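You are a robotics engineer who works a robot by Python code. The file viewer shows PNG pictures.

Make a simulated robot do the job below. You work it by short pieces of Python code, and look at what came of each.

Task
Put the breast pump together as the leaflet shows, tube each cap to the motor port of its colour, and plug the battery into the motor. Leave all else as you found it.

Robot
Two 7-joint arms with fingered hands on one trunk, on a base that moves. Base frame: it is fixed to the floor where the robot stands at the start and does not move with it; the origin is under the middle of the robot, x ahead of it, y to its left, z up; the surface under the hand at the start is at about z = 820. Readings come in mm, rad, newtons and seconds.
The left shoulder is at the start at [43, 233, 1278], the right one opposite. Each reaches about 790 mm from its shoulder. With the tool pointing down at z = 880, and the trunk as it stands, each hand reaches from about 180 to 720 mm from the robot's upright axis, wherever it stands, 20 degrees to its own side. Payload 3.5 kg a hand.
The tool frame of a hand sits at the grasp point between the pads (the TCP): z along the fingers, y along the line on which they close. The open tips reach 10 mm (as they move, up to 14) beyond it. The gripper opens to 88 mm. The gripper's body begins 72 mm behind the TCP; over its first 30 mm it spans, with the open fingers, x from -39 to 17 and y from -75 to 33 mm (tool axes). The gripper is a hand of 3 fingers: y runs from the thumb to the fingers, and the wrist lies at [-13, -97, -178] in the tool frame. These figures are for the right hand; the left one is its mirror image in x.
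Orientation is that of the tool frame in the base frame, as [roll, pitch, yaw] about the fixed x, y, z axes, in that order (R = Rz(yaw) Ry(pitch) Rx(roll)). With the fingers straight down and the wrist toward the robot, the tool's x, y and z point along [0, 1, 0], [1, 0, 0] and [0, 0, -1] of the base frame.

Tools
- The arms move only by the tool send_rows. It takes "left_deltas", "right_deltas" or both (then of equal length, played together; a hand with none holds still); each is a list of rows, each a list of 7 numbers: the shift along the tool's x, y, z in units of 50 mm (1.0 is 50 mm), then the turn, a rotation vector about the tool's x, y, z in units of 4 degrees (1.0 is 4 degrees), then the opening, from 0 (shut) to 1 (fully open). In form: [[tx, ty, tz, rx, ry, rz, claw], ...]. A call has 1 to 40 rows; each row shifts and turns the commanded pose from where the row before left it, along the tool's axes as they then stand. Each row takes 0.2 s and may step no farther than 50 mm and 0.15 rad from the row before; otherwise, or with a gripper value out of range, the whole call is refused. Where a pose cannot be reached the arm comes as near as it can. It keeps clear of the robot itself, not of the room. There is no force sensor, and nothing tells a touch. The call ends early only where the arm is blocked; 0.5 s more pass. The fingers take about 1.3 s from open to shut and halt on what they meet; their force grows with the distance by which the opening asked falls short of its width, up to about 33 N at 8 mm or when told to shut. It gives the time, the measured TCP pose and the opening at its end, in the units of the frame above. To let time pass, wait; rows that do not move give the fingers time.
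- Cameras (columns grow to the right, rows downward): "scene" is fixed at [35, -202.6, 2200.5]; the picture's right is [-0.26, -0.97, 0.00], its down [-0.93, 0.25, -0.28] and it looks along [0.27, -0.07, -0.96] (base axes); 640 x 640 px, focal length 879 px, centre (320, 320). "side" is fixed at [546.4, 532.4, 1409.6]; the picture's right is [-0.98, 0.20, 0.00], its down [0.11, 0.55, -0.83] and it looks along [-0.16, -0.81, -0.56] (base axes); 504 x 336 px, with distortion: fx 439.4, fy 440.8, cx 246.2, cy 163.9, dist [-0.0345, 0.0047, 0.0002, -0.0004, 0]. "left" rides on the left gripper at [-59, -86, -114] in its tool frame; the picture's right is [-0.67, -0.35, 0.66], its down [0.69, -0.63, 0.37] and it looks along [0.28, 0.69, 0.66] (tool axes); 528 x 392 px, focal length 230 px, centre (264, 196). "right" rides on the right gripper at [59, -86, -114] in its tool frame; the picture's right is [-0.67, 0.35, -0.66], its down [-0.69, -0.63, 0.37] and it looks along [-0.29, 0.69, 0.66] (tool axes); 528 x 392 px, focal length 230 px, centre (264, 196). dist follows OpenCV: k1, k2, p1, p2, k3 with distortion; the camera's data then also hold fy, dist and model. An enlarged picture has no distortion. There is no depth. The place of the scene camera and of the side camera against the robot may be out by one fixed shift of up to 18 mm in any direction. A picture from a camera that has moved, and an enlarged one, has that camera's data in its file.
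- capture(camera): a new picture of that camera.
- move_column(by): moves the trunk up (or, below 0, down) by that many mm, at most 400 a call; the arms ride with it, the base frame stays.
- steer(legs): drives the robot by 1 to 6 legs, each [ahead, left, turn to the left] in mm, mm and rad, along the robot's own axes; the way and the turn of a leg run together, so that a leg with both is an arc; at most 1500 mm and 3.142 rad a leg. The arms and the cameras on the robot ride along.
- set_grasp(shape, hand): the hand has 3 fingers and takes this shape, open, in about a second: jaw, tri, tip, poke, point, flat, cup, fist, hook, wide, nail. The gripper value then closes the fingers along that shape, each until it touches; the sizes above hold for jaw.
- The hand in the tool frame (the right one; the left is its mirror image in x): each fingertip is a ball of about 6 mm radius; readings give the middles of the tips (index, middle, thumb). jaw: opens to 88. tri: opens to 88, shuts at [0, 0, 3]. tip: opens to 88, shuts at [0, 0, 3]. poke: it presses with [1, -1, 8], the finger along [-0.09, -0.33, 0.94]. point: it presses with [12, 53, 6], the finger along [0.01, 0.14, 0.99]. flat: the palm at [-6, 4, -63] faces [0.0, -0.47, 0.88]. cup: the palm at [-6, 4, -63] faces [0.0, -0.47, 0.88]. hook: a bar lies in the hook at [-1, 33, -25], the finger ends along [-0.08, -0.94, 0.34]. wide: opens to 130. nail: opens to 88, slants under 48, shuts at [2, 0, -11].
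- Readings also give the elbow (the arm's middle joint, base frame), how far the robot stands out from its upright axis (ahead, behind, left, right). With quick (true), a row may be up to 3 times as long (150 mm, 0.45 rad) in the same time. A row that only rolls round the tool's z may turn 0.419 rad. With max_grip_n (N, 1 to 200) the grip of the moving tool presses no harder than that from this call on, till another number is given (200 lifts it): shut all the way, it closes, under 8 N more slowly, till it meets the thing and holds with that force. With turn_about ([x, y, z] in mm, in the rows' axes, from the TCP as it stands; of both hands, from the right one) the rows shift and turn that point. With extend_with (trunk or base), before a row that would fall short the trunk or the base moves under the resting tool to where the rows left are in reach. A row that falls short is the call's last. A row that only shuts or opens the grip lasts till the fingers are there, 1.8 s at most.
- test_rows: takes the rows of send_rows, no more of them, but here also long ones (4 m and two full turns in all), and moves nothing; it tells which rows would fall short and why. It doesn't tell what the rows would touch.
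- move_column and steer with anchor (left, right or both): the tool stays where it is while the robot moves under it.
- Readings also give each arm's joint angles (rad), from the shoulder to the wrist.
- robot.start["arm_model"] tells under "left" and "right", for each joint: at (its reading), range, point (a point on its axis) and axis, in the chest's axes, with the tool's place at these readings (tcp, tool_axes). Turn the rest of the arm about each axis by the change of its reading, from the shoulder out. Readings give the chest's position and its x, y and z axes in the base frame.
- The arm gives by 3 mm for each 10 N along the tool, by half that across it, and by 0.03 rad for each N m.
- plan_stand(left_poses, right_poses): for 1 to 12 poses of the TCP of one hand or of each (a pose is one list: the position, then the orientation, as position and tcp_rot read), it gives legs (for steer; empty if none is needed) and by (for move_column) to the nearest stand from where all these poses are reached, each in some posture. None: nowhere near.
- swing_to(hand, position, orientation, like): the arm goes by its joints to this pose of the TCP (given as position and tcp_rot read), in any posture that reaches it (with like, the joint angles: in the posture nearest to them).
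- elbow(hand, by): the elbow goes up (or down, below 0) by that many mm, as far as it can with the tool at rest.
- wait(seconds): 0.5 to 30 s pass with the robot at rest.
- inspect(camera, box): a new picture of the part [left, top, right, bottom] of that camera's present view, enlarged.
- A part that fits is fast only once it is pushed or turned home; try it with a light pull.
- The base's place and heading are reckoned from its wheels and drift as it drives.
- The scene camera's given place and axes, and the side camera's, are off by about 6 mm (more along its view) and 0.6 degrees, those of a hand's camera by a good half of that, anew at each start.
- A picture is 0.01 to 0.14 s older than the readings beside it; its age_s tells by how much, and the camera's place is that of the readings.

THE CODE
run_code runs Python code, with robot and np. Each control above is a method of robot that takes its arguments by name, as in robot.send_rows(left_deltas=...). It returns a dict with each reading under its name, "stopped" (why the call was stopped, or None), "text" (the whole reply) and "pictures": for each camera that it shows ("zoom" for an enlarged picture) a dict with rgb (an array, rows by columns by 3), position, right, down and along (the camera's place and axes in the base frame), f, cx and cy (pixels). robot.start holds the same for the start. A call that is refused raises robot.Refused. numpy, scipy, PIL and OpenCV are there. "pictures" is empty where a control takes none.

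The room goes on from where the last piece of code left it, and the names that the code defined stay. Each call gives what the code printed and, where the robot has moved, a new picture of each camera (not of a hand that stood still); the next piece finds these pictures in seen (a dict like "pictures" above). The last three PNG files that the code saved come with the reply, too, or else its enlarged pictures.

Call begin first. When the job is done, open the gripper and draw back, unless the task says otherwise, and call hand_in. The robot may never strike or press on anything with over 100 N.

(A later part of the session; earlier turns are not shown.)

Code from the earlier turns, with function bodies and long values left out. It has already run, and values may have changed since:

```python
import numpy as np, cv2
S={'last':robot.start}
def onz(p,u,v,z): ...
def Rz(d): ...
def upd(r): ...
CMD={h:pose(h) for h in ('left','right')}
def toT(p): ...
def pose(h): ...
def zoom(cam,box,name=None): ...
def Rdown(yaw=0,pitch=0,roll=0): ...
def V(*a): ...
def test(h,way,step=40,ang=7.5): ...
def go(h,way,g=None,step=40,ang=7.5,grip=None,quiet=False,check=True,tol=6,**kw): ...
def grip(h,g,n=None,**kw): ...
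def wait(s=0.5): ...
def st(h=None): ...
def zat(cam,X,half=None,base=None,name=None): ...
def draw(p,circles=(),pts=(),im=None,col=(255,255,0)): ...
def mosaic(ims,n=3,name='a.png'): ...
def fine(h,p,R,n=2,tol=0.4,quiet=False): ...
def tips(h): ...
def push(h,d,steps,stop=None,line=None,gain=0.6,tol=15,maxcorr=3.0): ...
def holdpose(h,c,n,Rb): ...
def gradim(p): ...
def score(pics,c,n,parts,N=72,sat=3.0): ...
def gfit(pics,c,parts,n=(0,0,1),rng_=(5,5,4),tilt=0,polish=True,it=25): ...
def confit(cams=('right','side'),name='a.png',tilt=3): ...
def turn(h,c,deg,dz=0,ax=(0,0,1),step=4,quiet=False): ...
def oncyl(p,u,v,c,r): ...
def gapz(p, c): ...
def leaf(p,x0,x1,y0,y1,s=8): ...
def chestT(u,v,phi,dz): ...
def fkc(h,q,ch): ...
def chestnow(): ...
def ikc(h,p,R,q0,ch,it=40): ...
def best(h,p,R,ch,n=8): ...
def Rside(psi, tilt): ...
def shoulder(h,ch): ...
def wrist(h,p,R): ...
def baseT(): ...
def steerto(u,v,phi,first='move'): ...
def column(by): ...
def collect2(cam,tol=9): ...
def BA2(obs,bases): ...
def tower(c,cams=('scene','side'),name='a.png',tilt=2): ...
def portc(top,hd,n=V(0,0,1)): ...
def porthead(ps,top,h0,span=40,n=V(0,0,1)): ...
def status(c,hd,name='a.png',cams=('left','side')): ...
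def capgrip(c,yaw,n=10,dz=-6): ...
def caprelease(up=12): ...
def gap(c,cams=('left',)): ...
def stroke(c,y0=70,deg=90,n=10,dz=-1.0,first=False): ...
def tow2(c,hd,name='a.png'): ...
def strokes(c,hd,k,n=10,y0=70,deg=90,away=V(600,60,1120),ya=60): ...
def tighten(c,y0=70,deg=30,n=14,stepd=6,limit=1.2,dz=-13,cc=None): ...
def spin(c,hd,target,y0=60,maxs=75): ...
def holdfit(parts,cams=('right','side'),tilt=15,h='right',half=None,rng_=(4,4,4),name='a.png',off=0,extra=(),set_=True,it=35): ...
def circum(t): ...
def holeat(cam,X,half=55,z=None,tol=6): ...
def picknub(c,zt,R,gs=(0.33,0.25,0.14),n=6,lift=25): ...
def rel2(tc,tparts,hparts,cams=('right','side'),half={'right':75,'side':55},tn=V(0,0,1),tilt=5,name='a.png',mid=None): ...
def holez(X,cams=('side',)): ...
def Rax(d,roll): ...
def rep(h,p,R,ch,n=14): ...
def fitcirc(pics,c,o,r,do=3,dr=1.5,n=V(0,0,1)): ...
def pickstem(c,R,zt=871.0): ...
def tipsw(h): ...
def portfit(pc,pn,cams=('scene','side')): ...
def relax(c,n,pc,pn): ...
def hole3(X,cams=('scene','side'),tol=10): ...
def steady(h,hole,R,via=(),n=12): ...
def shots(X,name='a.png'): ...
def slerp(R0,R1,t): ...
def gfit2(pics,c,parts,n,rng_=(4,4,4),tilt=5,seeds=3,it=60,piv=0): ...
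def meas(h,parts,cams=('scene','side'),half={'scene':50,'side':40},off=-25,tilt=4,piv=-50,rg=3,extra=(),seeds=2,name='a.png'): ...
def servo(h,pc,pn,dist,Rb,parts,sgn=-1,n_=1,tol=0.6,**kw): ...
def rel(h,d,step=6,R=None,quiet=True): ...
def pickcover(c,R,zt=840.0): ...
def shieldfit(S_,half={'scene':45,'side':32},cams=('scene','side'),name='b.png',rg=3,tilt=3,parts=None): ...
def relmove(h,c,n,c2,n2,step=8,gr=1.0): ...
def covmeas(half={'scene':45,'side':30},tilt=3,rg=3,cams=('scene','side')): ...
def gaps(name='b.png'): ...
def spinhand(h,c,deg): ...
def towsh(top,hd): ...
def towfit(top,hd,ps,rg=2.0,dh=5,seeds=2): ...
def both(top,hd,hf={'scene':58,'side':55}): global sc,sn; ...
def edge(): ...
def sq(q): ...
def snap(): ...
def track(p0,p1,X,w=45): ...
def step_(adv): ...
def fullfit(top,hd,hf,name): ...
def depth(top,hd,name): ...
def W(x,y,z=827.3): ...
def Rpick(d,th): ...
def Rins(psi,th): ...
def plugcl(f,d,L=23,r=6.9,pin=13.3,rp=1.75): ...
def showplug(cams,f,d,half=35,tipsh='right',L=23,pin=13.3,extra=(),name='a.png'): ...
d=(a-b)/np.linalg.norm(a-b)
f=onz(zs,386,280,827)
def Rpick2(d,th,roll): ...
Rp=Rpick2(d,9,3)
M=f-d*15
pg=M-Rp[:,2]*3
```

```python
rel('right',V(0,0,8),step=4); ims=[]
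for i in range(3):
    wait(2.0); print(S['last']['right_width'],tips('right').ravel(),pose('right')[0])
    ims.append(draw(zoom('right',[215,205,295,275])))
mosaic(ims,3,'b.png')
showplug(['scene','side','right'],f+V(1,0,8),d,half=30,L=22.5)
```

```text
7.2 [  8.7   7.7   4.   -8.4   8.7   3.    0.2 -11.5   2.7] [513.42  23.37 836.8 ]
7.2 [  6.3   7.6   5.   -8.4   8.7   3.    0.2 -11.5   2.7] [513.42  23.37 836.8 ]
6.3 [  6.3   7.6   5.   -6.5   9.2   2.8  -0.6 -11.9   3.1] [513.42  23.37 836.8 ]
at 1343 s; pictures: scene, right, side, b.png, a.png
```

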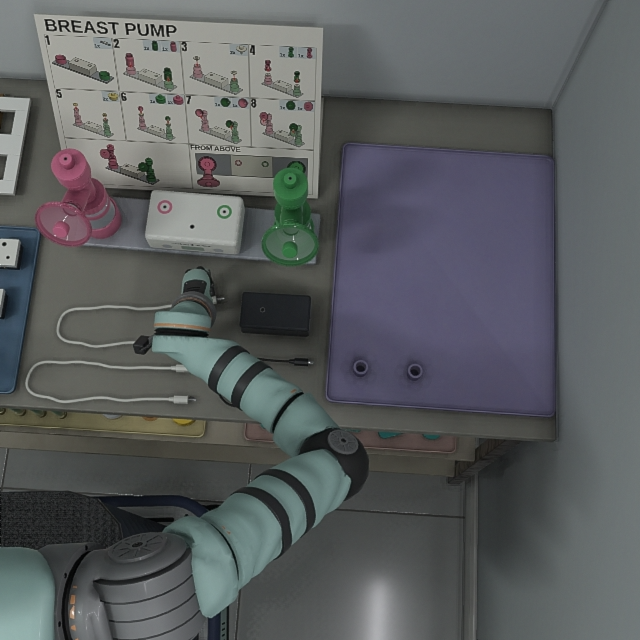

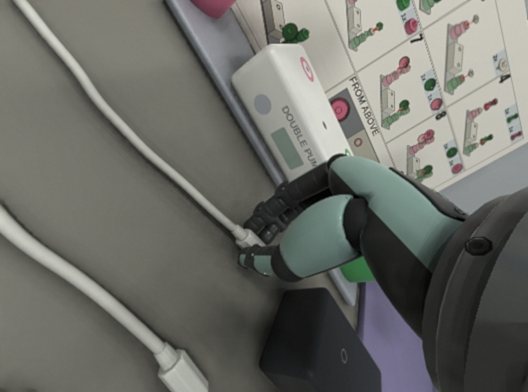

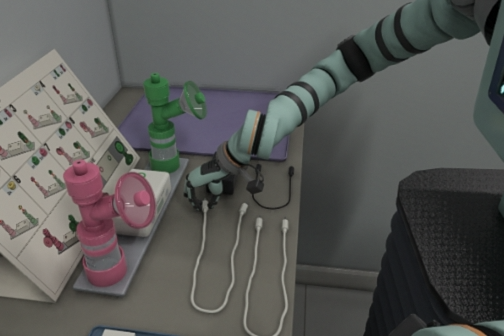

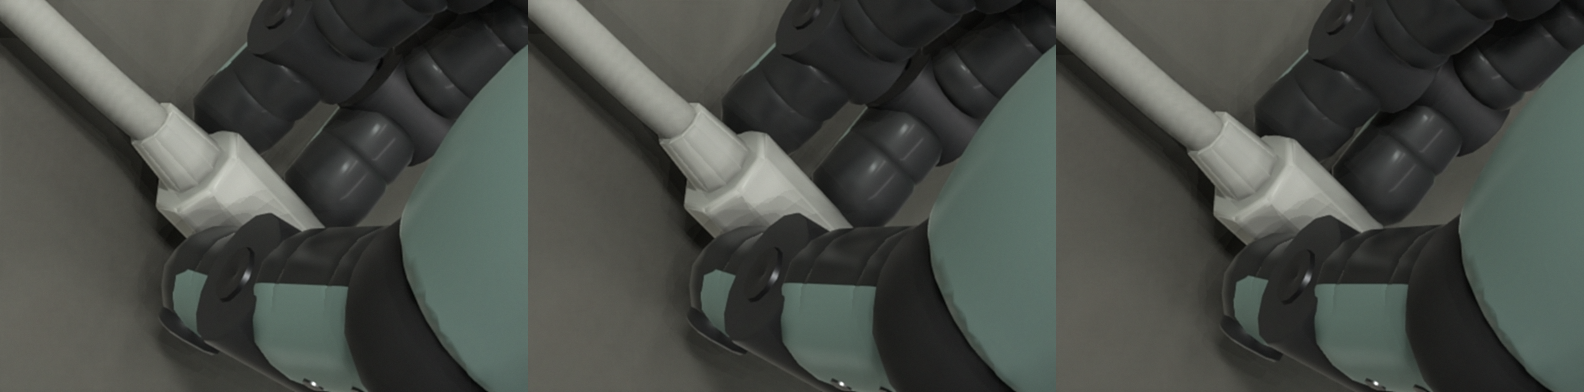

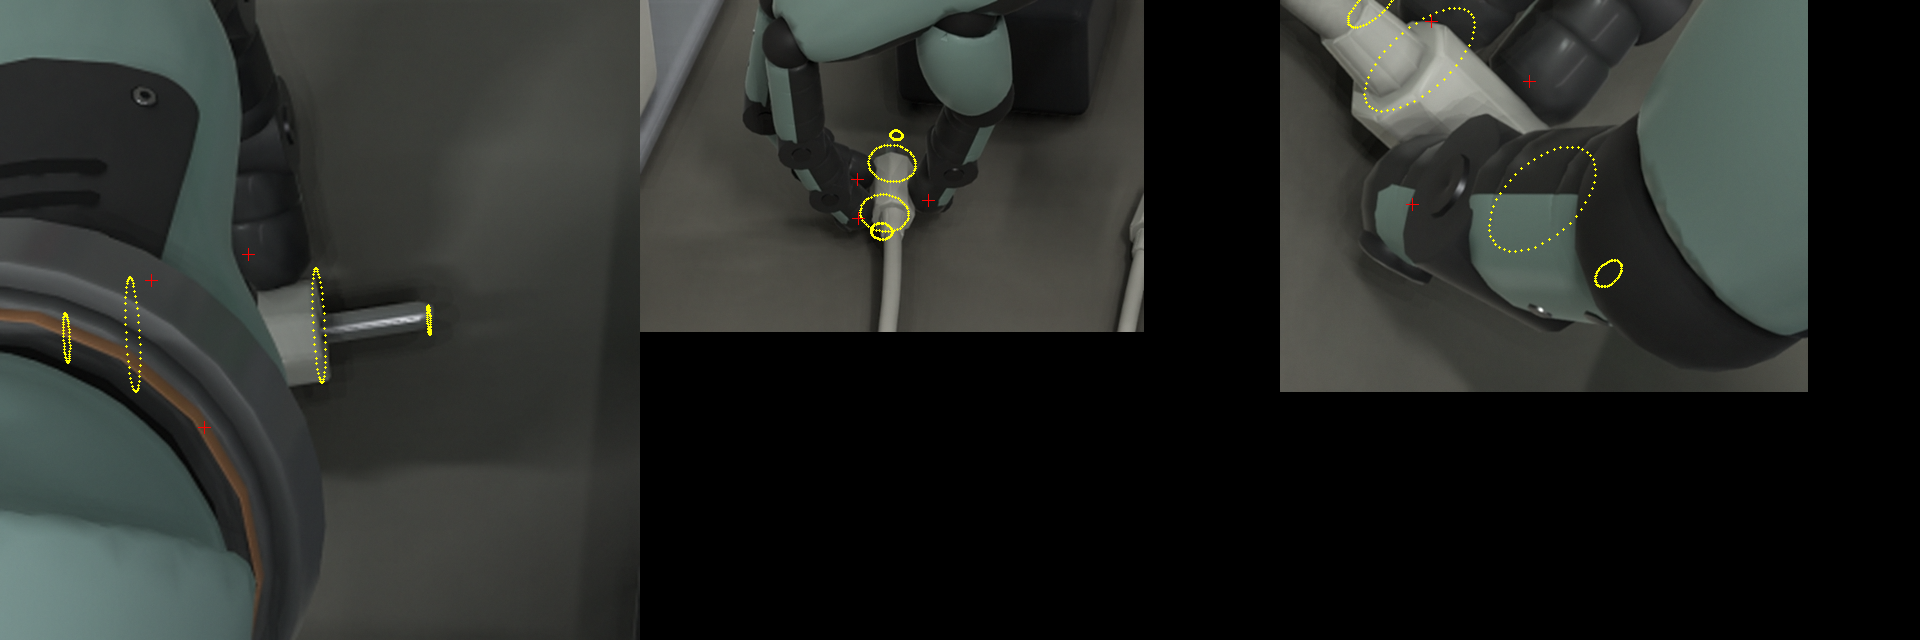

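```python
rel('right',V(0,0,-8),step=4); grip('right',0.23,6); wait(0.3)
rel('right',V(0,0,3.5)); rel('right',d*2.6); wait(0.3)
print(CMD['right'][0],pose('right')[0],tipsw('right'))
showplug(['scene','side','right'],f+V(1,0,0),d,half=30,L=22.5)
```

```text
right [514.45  21.39 831.6 ] err [0.58 0.79 1.1 ] rot [-0.06  0.05 -0.58] w 24.3 elb [ 229. -188. 1075.]
Traceback (most recent call last):
  File "code231", line 2, in <module>
    rel('right',V(0,0,-8),step=4); grip('right',0.23,6); wait(0.3)
                                                         ~~~~^^^^^
Refused: 0.3 is not a number from 0.5 to 30
at 1345 s; pictures: scene, right, side
```

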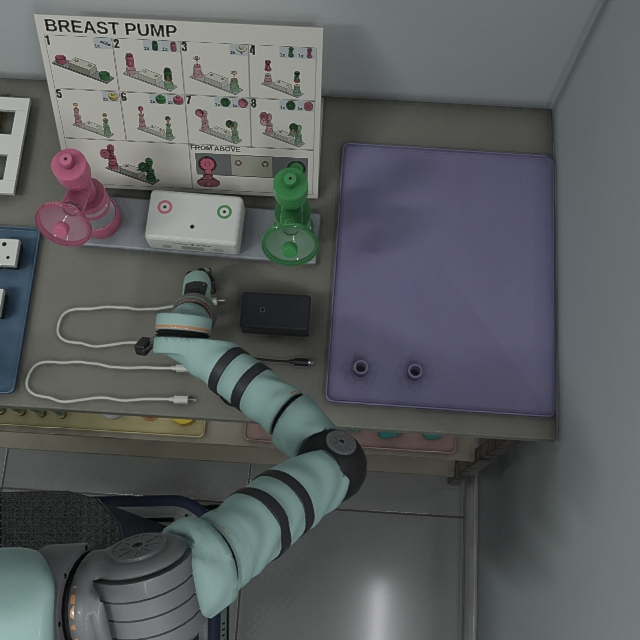

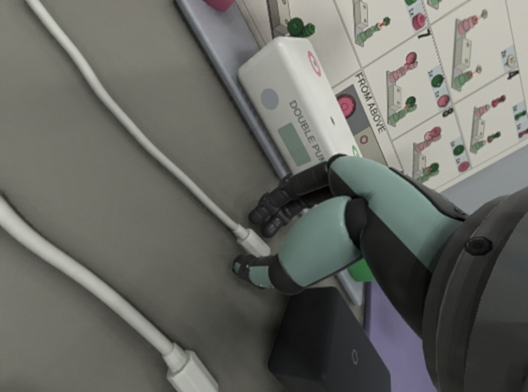

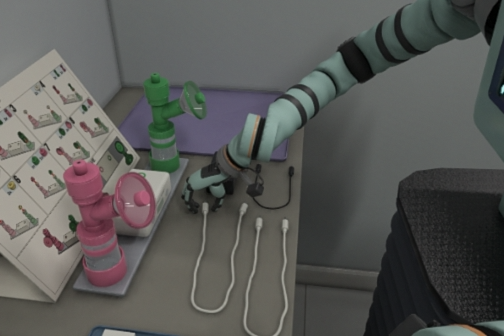

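```python
rel('right',V(0,0,3.5)); rel('right',d*2.6); wait(0.5)
print(CMD['right'][0],pose('right')[0],tipsw('right'))
showplug(['scene','side','right'],f+V(1,0,0),d,half=30,L=22.5)
```

```text
[514.18  18.02 834.  ] [514.28  18.58 833.1 ] [array([529.83,  26.77, 830.21]), array([530.95,  13.41, 831.92]), array([497.35,  16.42, 830.1 ])]
at 1347 s; pictures: scene, right, side, a.png
```

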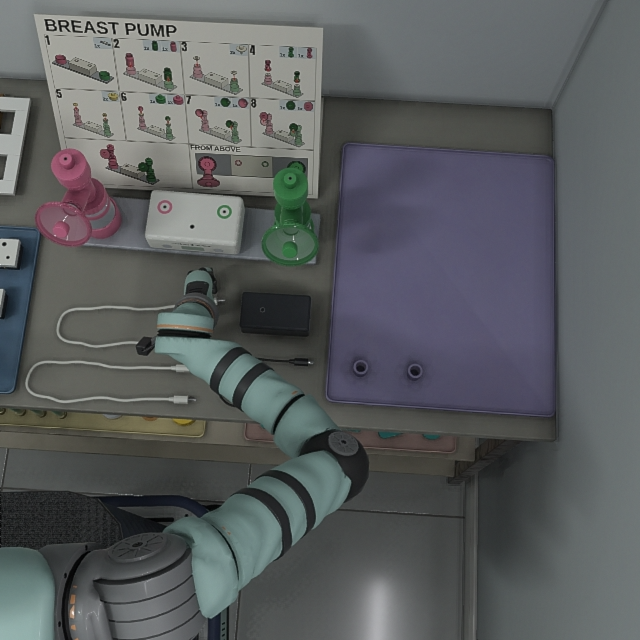

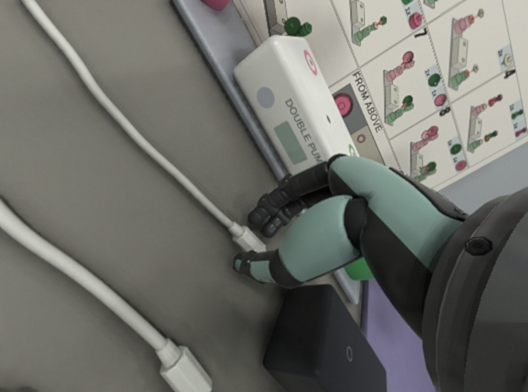

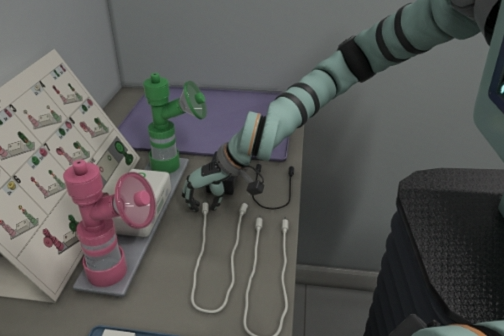

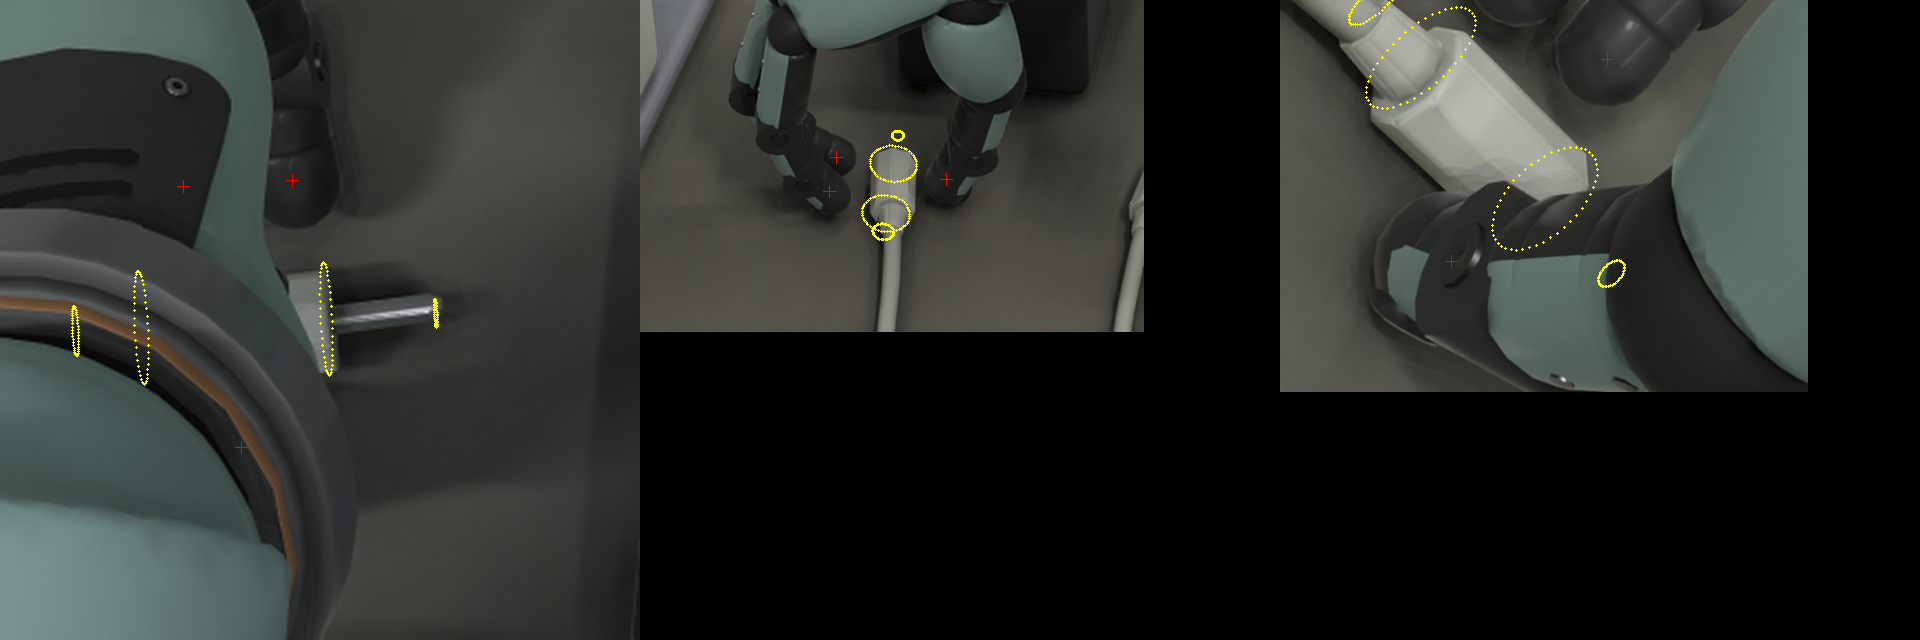

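```python
p,R=CMD['right']; go('right',(p+V(-0.5,0.3,0),Rz(4)@R),quiet=True)
rel('right',V(0,0,-3.6)); wait(0.5)
print(CMD['right'][0],pose('right')[0],tipsw('right'))
grip('right',0.0,6); wait(0.5); print(S['last']['right_width'],tips('right').ravel(),pose('right')[0])
rel('right',V(0,0,9),step=4); ims=[]
for i in range(3):
    wait(2.0); print(S['last']['right_width'],tips('right').ravel(),pose('right')[0])
    ims.append(draw(zoom('right',[215,205,295,275])))
mosaic(ims,3,'b.png')
showplug(['scene','side','right'],f+V(1,0,8),d,half=30,L=22.5)
```

```text
[513.68  18.32 830.4 ] [513.74  20.08 829.8 ] [array([528.69,  29.31, 826.82]), array([530.73,  16.07, 828.58]), array([497.34,  15.41, 827.  ])]
right [512.76  20.16 832.  ] err [-0.92  1.84  1.6 ] rot [ 0.01 -0.06 -0.67] w 7.5 elb [ 231. -198. 1081.]
7.6 [  7.6   8.4   4.2  -7.2   8.4   4.6   0.1 -13.5   1.4] [513.43  21.56 830.2 ]
7.6 [  7.6   8.4   4.2  -6.2   8.4   2.6   0.1 -13.5   1.4] [514.89  19.85 838.5 ]
7.6 [  7.6   8.4   4.2  -8.    8.3   3.3   0.1 -13.5   1.4] [514.89  19.85 838.5 ]
7.2 [  7.6   8.4   4.2  -8.3   8.    3.5  -1.1 -13.3   2.1] [514.89  19.85 838.5 ]
at 1357 s; pictures: scene, right, side, b.png, a.png
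```

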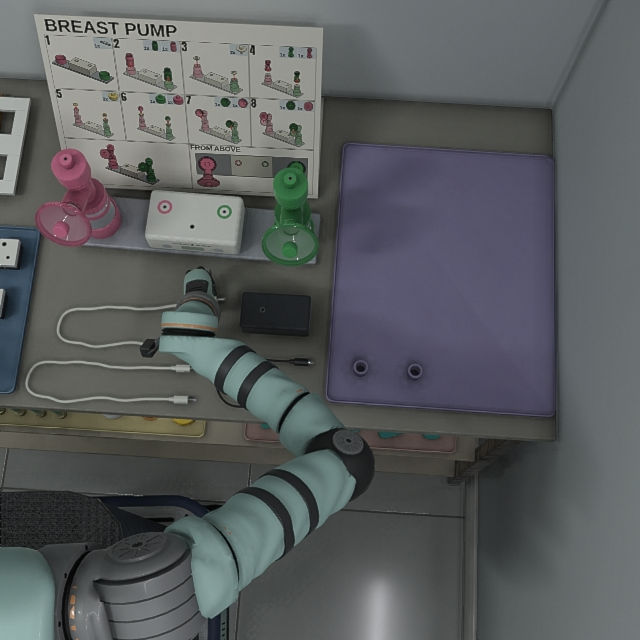

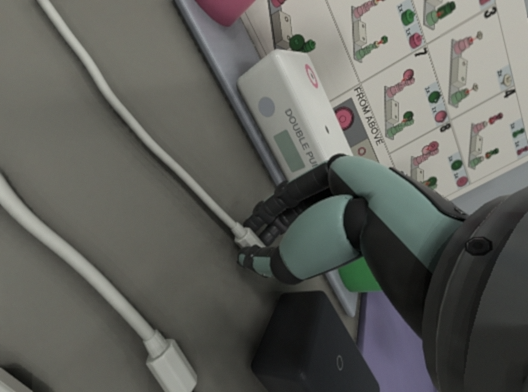

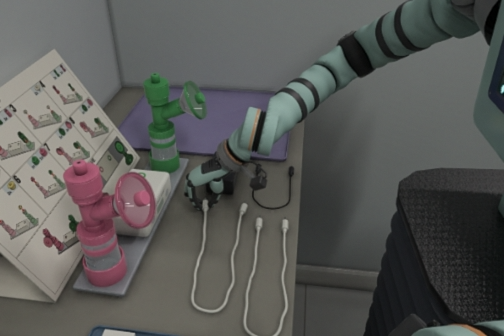

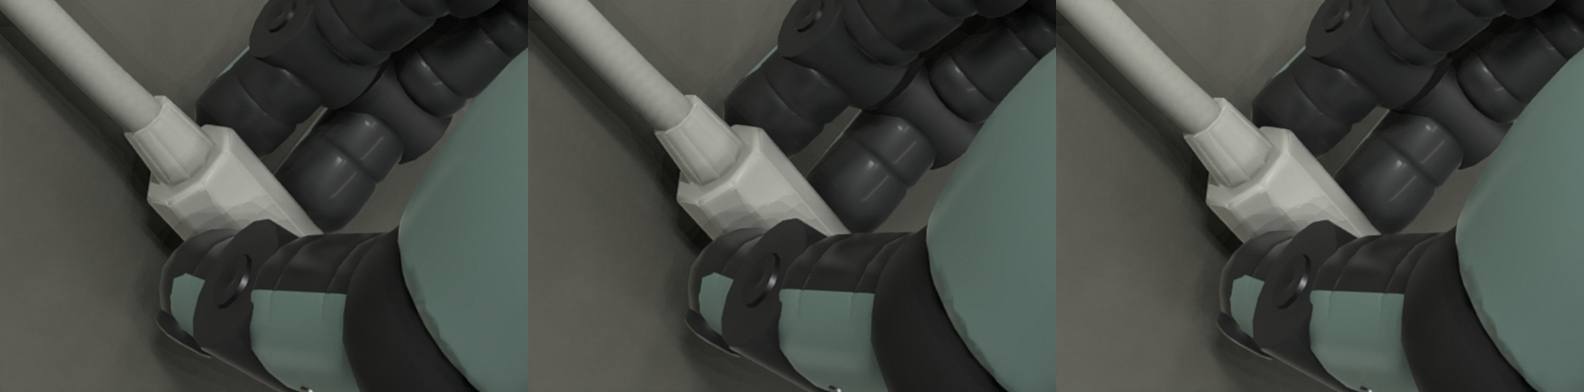

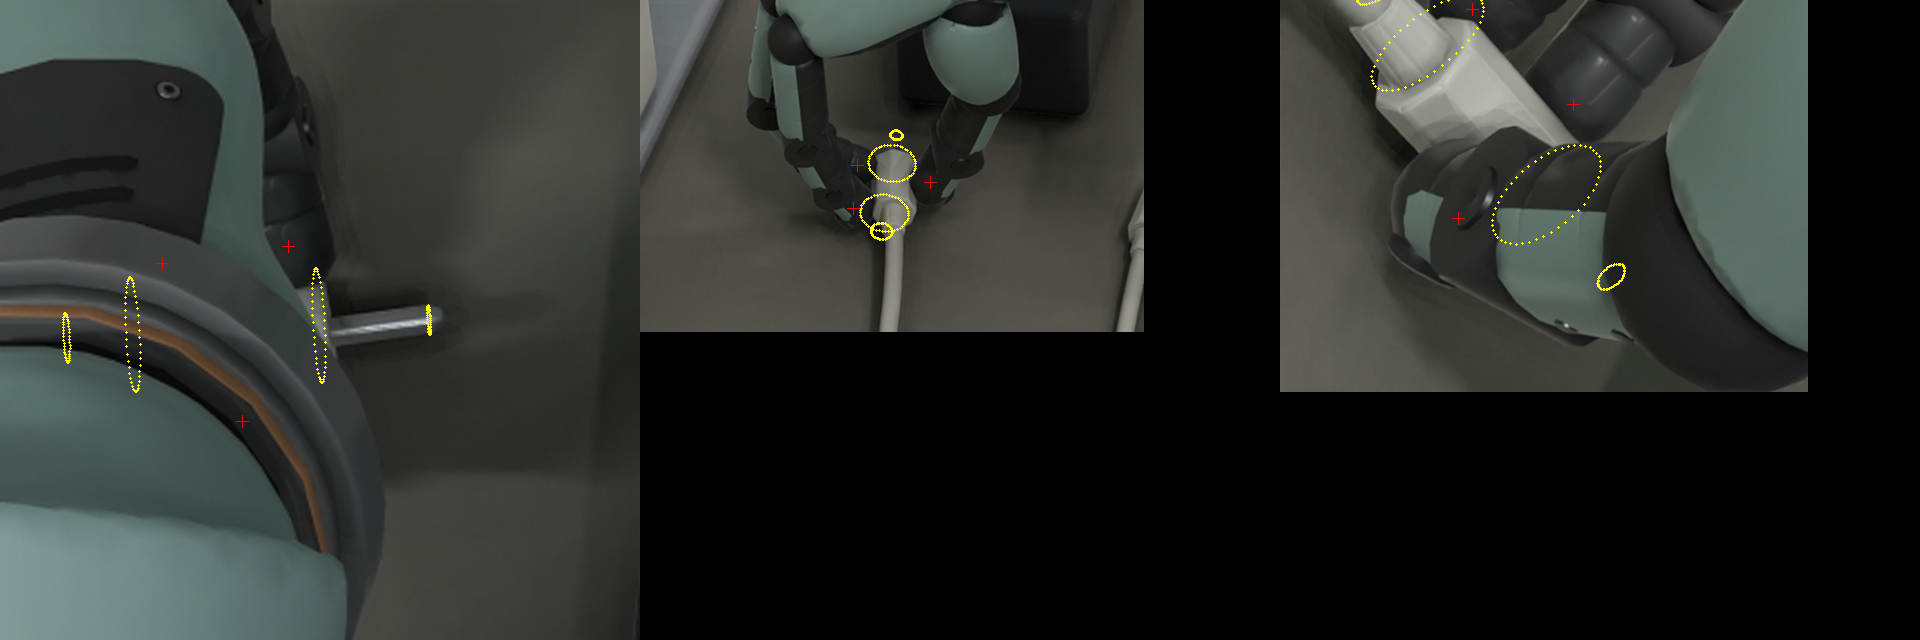

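```python
Rp=CMD['right'][1]; Ri=Rins(40,9)
way=[(V(520,30,890),Rp),(V(535,60,925),slerp(Rp,Ri,0.5)),(V(560,85,945),Ri)]
print(test('right',way))
ims=[]
for w in way:
    go('right',w,step=15,ang=6,quiet=True); print(S['last']['right_width'],tips('right').ravel())
    ims.append(draw(zoom('right',[215,205,295,275])))
    if S['last']['right_width']<4: break
st('right'); mosaic(ims,3,'b.png')
```

```text
every row is in reach
7.1 [  7.6   8.4   4.2  -8.3   8.    3.5  -1.1 -13.3   2.1]
6.6 [  7.6   8.4   4.2  -8.3   8.    3.5  -1.1 -12.1   2.1]
0.0 [ 8.5  1.2  2.8 -7.2  1.3  2.9  0.7 -4.9  2.1]
right [560.77  86.52 943.5 ] x [0.12 0.1  0.99] y [ 0.64 -0.77  0.  ] z [ 0.76  0.63 -0.16] w 0.0 J [ 0.03  0.04 -0.15  1.72 -0.57 -0.38  2.27] el [ 84. -23. 954.]
at 1365 s; pictures: scene, right, side, b.png
```

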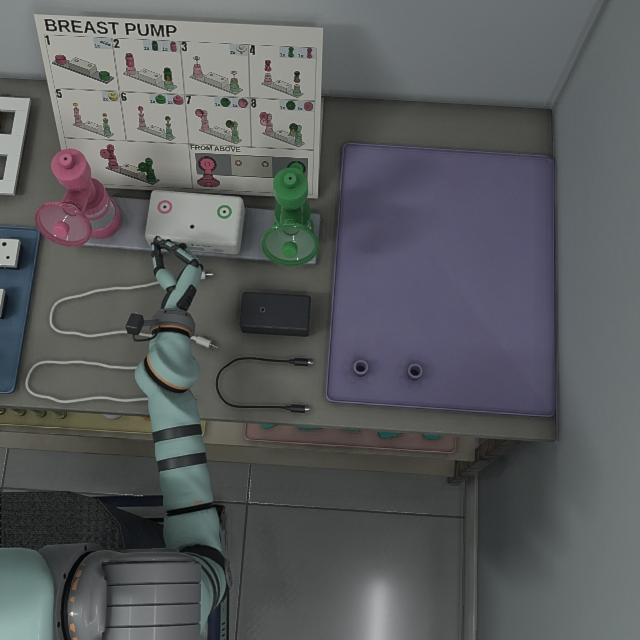

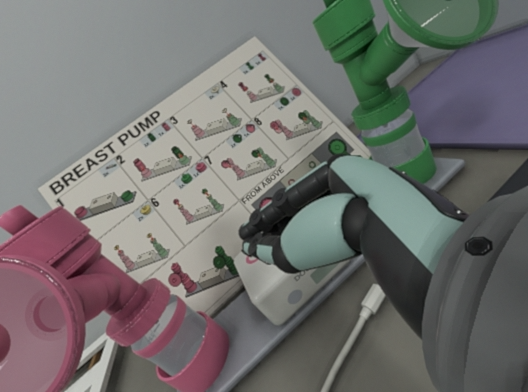

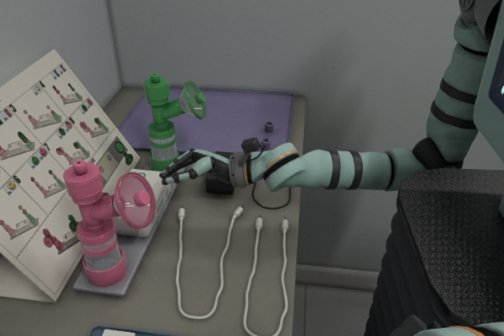

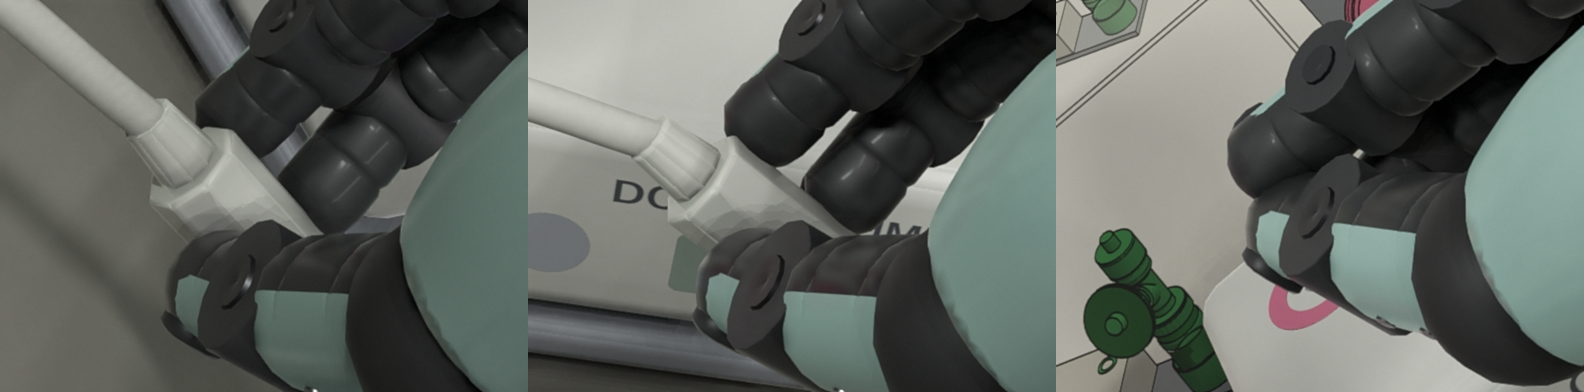

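```python
go('right',[(V(520,20,975),slerp(Ri,Rdown(0),0.5)),(V(450,-190,990),Rdown(0))],g=0.3); wait(0.5); st('right')
zs=zat('scene',V(500,40,827),half=64); zd=zat('side',V(500,40,827),half=50)
mosaic([draw(zs),draw(zd)],2,'a.png')
```

```text
right [ 448.38 -186.76  989.  ] err [-1.62  3.24 -1.  ] rot [ 0.23  0.15 -0.72] w 27.7 elb [ 121. -309. 1300.]
right [ 448.48 -185.87  988.3 ] x [0.01 1.   0.  ] y [ 1.   -0.01 -0.  ] z [-0.  0. -1.] w 27.7 J [ 0.15  1.75 -0.54  2.06  1.13 -0.73  1.17] el [ 118. -313. 1299.]
at 1369 s; pictures: scene, right, side, a.png
```

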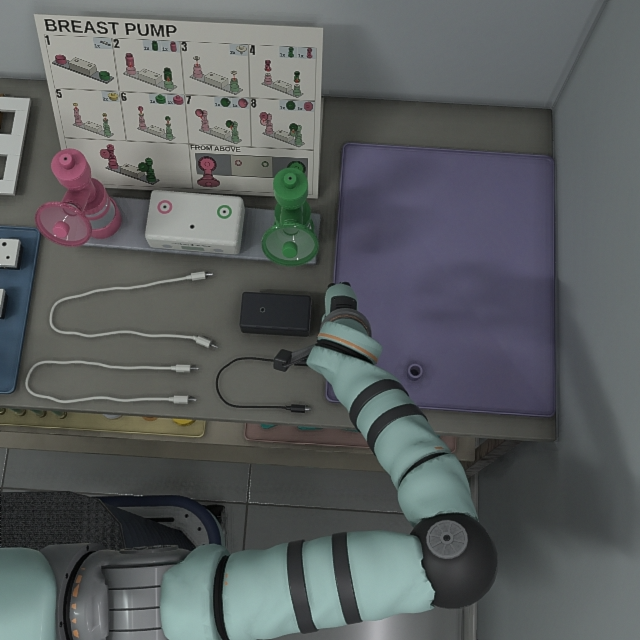

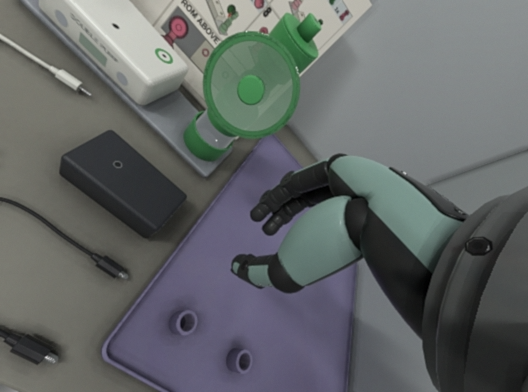

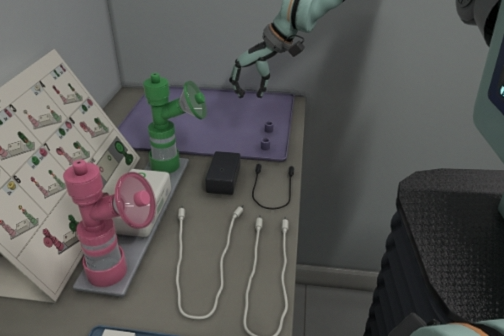

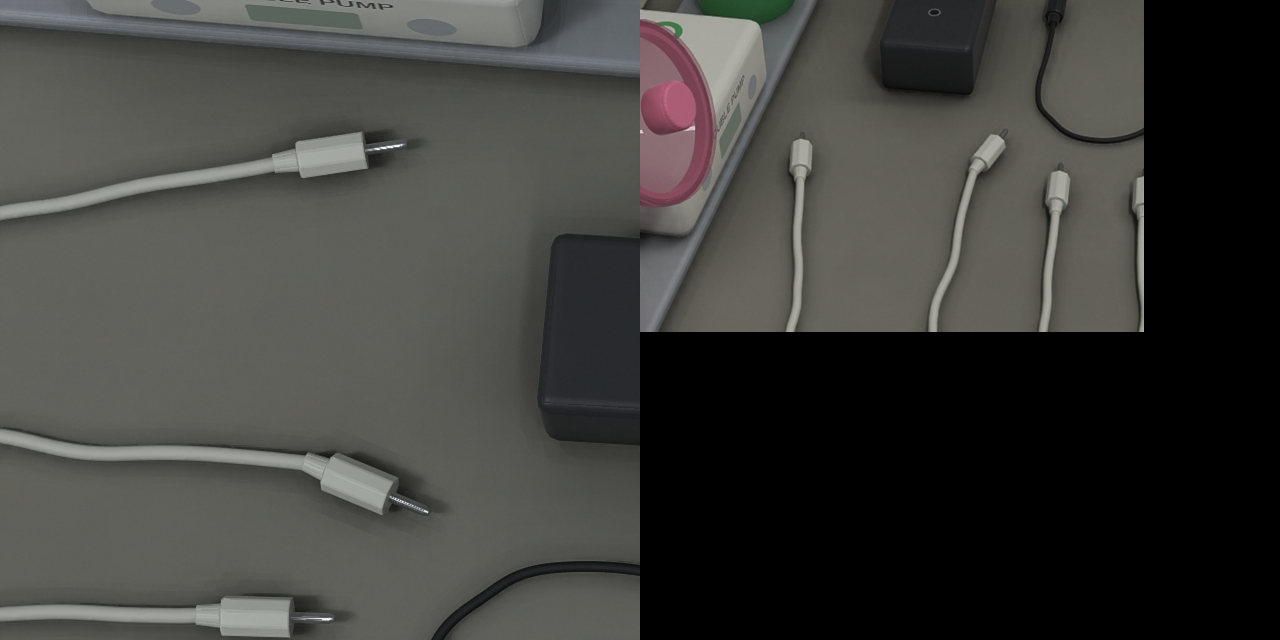

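```python
go('right',(V(450,-60,1000),Rdown(0)),quiet=True)
r=robot.set_grasp(shape='nail',hand='right'); upd(r); print(r['text'][:600])
ims=[];ims2=[]
for g in (0.5,0.26,0.12,0.0):
    grip('right',g,5); wait(0.5); print(S['last']['right_width'],tips('right').ravel())
    ims.append(draw(zat('side',pose('right')[0]+V(0,0,25),half=30))); ims2.append(draw(zoom('right',[205,175,325,295])))
mosaic(ims,2,'a.png'); mosaic(ims2,2,'b.png')
```

```text
clock: 1372.0
left_position: [497.1, 417.3, 999.5]
left_tcp_rot: [3.139, -0.007, 1.398]
left_width: 36.7
left_shape: tri
left_fingertips: [[-6.5, 23.6, 4.5], [7.4, 25.2, 3.4], [0.0, -24.9, 1.4]]
left_joint angles: [-0.031, 1.072, -0.08, 2.477, 1.162, -1.747, 1.407]
left_elbow: [251.6, 678.0, 1106.7]
right_position: [403.3, -207.6, 1000.0]
right_tcp_rot: [-3.138, -0.001, 1.223]
right_width: 81.6
right_shape: nail
right_fingertips: [[1.1, 48.1, 1.7], [-7.4, -3.3, -35.9], [-0.1, -49.0, 0.9]]
right_joint angles: [0.44, 1.408, -0.611, 2.267, 1.131, -1.377, 1.543]
right_elbow: [62.5, -338.5, 1213.4]
right [ 449.93  -59.13 1000.  ] err [-0.07  0.87 -0.  ] rot [ 0.06  0.21 -0.32] w 44.4 elb [ 173. -296. 1213.]
44.4 [ -0.4  27.7 -10.9  -6.2  -3.3 -40.6  -0.4 -28.  -11. ]
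right [ 450.    -59.64 1000.2 ] err [0.   0.36 0.2 ] rot [ 0.06  0.21 -0.32] w 23.3 elb [ 173. -296. 1213.]
23.7 [  1.9  17.2 -10.   -6.2  -3.3 -40.6   0.7 -18.2 -11.9]
right [ 450.    -59.64 1000.2 ] err [0.   0.36 0.2 ] rot [ 0.06  0.21 -0.32] w 10.6 elb [ 173. -296. 1213.]
11.2 [  1.9  10.6 -10.2  -7.1  -3.  -40.5   2.7 -11.8 -12. ]
right [ 449.97  -59.54 1000.2 ] err [-0.03  0.46  0.2 ] rot [ 0.06  0.21 -0.32] w 0.0 elb [ 173. -296. 1213.]
0.0 [  4.8   2.6 -10.1  -7.1  -2.9 -45.4   2.9  -5.1 -11.9]
at 1381 s; pictures: scene, right, side, a.png, b.png
```

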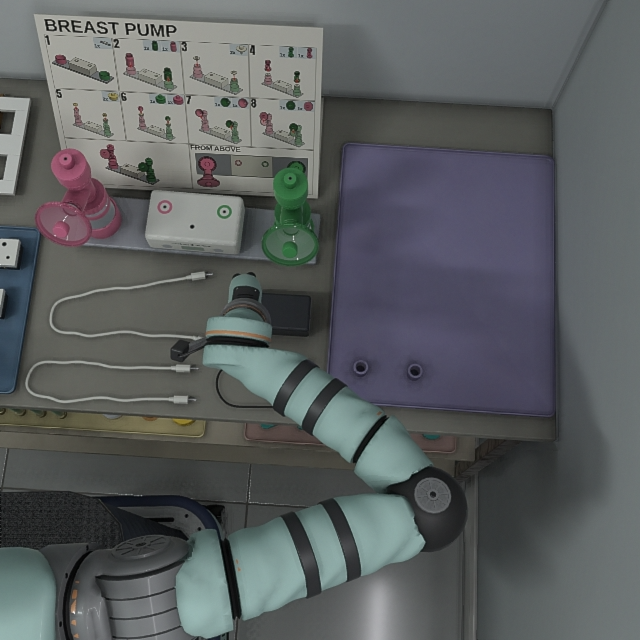

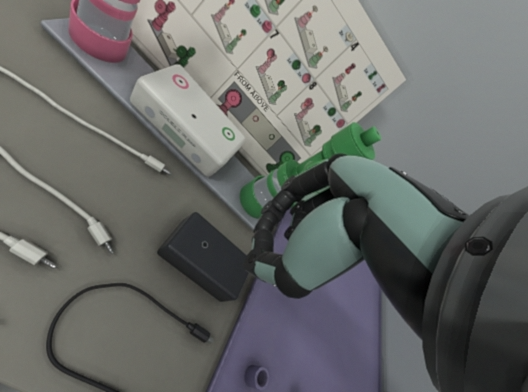

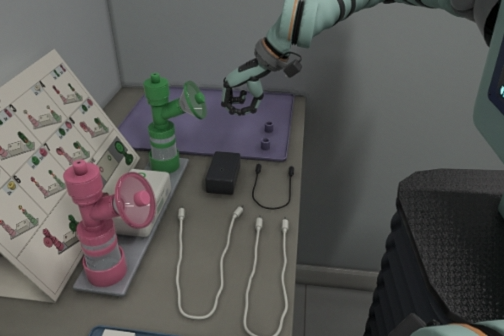

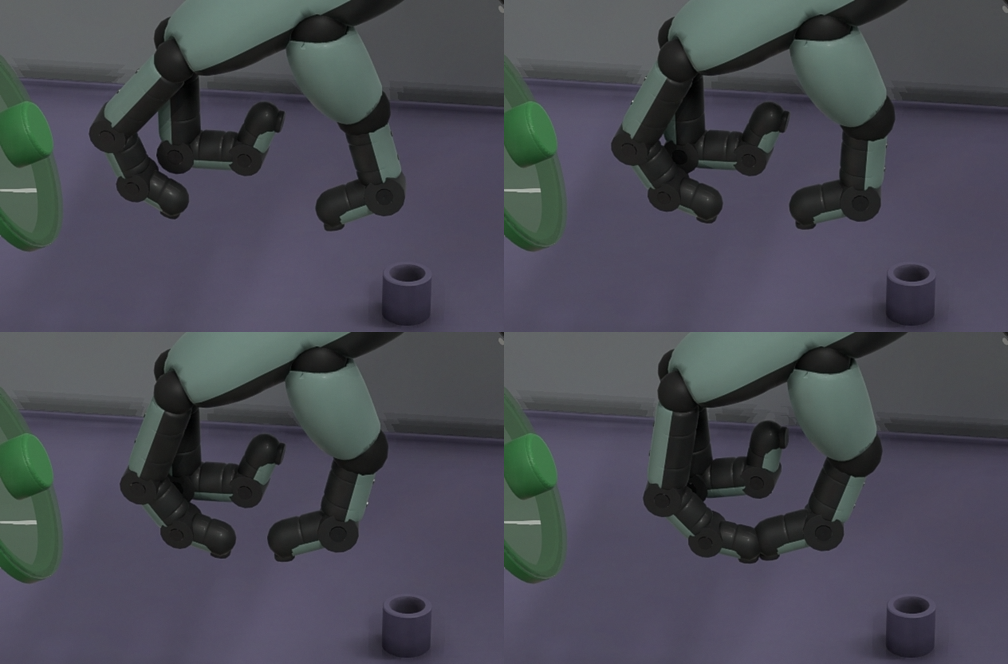

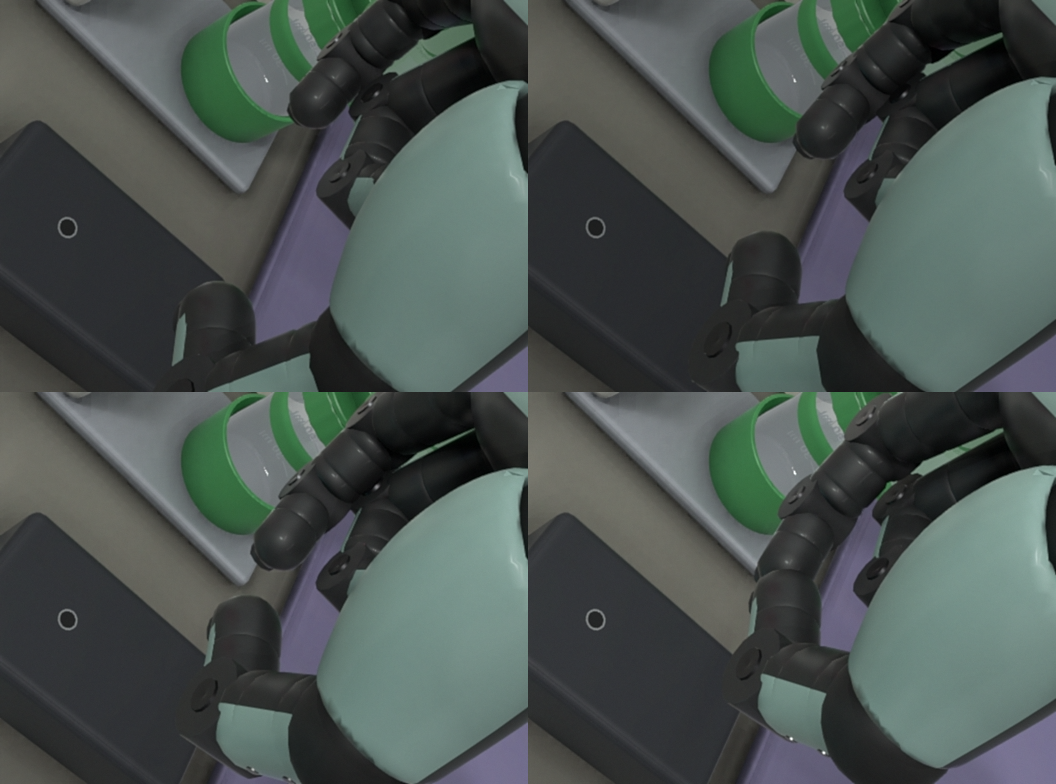

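```python
upd(robot.set_grasp(shape='tri',hand='right')); grip('right',0.28,6)
def lying(zs,tip,front,boot,z=827):
    a=onz(zs,*tip,z); b=onz(zs,*boot,z); d=(a-b)/np.linalg.norm(a-b); f=onz(zs,*front,z)
    f=a+d*((f-a)@d); print('f',f,'d',d,'len',np.linalg.norm(a-b),'pin',np.linalg.norm(a-f)); return f,d
zs=zat('scene',V(438,15,827),half=25); zs1=zat('scene',V(555,40,827),half=25)
mosaic([draw(zs),draw(zs1)],2,'a.png')
```

```text
right [ 450.    -59.64 1000.2 ] err [0.   0.36 0.2 ] rot [ 0.06  0.21 -0.32] w 24.0 elb [ 173. -296. 1213.]
at 1384 s; pictures: scene, right, side, a.png
```

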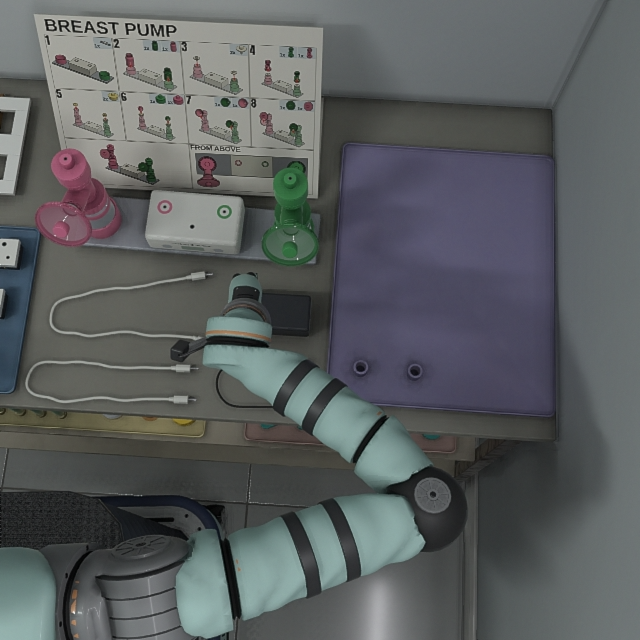

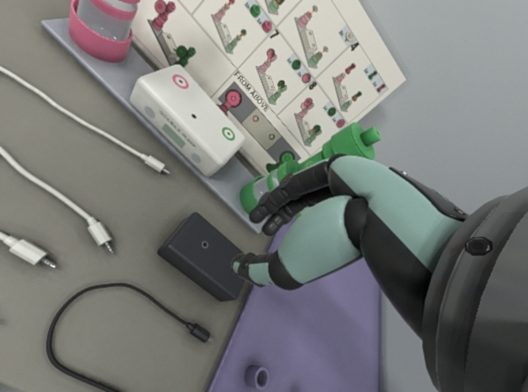

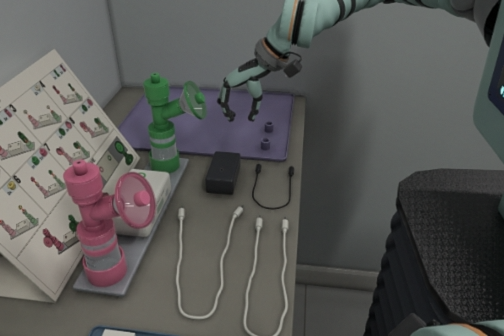

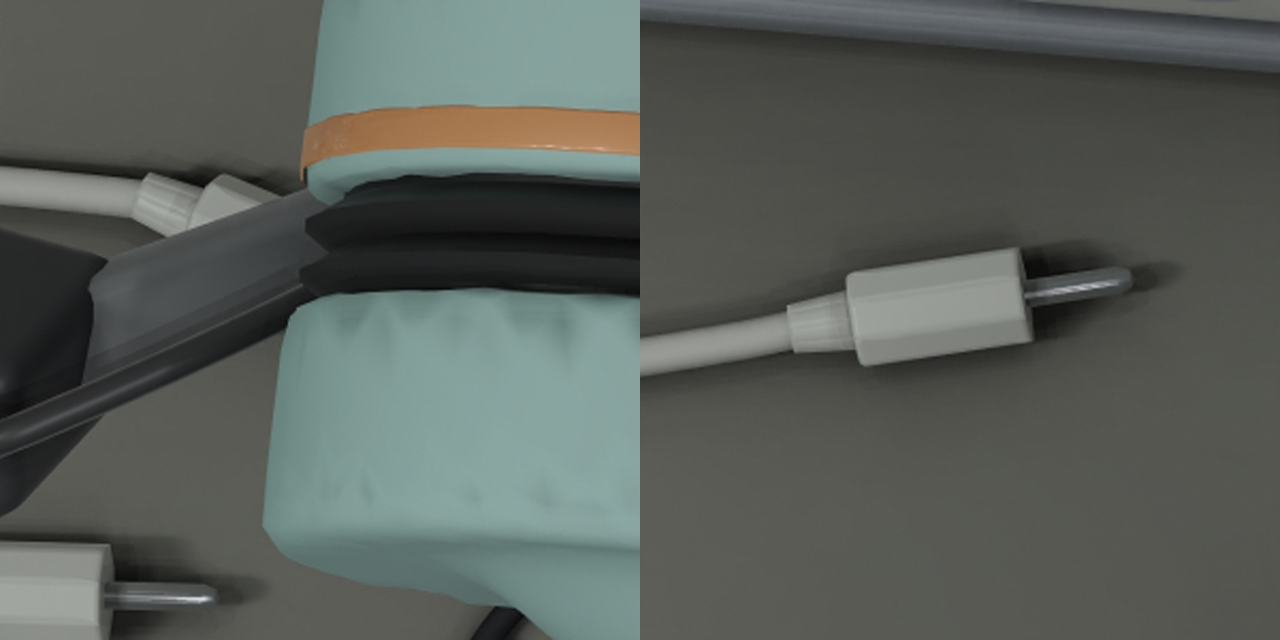

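```python
zs=zat('scene',V(500,40,827),half=64)
fA2,dA2=lying(zs,(430,513),(389,497),(306,461))
fA1,dA1=lying(zs1,(493,278),(389,295),(150,328))
def overplug(f,d,th=6,roll=2,back=11.4,zt=827.6,g=0.28,via=None):
    Rp=Rpick2(d,th,roll)
    low=min((Rp@t)[2] for t in np.array([[7.5,13,3],[-7.5,13,3],[0,-13,3]]))
    M=f-d*back; pg=M-Rp[:,2]*3; pg[2]=zt-low
    go('right',(via or [])+[(pg+V(0,0,90),Rp),(pg+V(0,0,30),Rp)],g=g,quiet=True)
    fine('right',pg+V(0,0,12),Rp)
    return pg,Rp
f,d=fA2,dA2
pg,Rp=overplug(f,d); print(pg)
rel('right',V(0,0,-8)); wait(0.5); print(pose('right')[0]-pg)
showplug(['scene','side','right'],f,d,half=30,L=22.5)
```

```text
f [442.25  11.41 827.  ] d [-0.33 -0.94  0.  ] len 43.80467787984972 pin 14.282868162445084
f [558.43  30.83 827.  ] d [ 0.22 -0.98  0.  ] len 44.0828435850158 pin 13.408096915767963
fine right [447.31  22.42 843.  ] err [ 1.29 -0.09 -0.04] rot [-0.1   0.13  0.17] elb [ 226. -192. 1069.]
[446.01  22.51 831.04]
[0.06 1.28 3.96]
at 1388 s; pictures: scene, right, side, a.png
```

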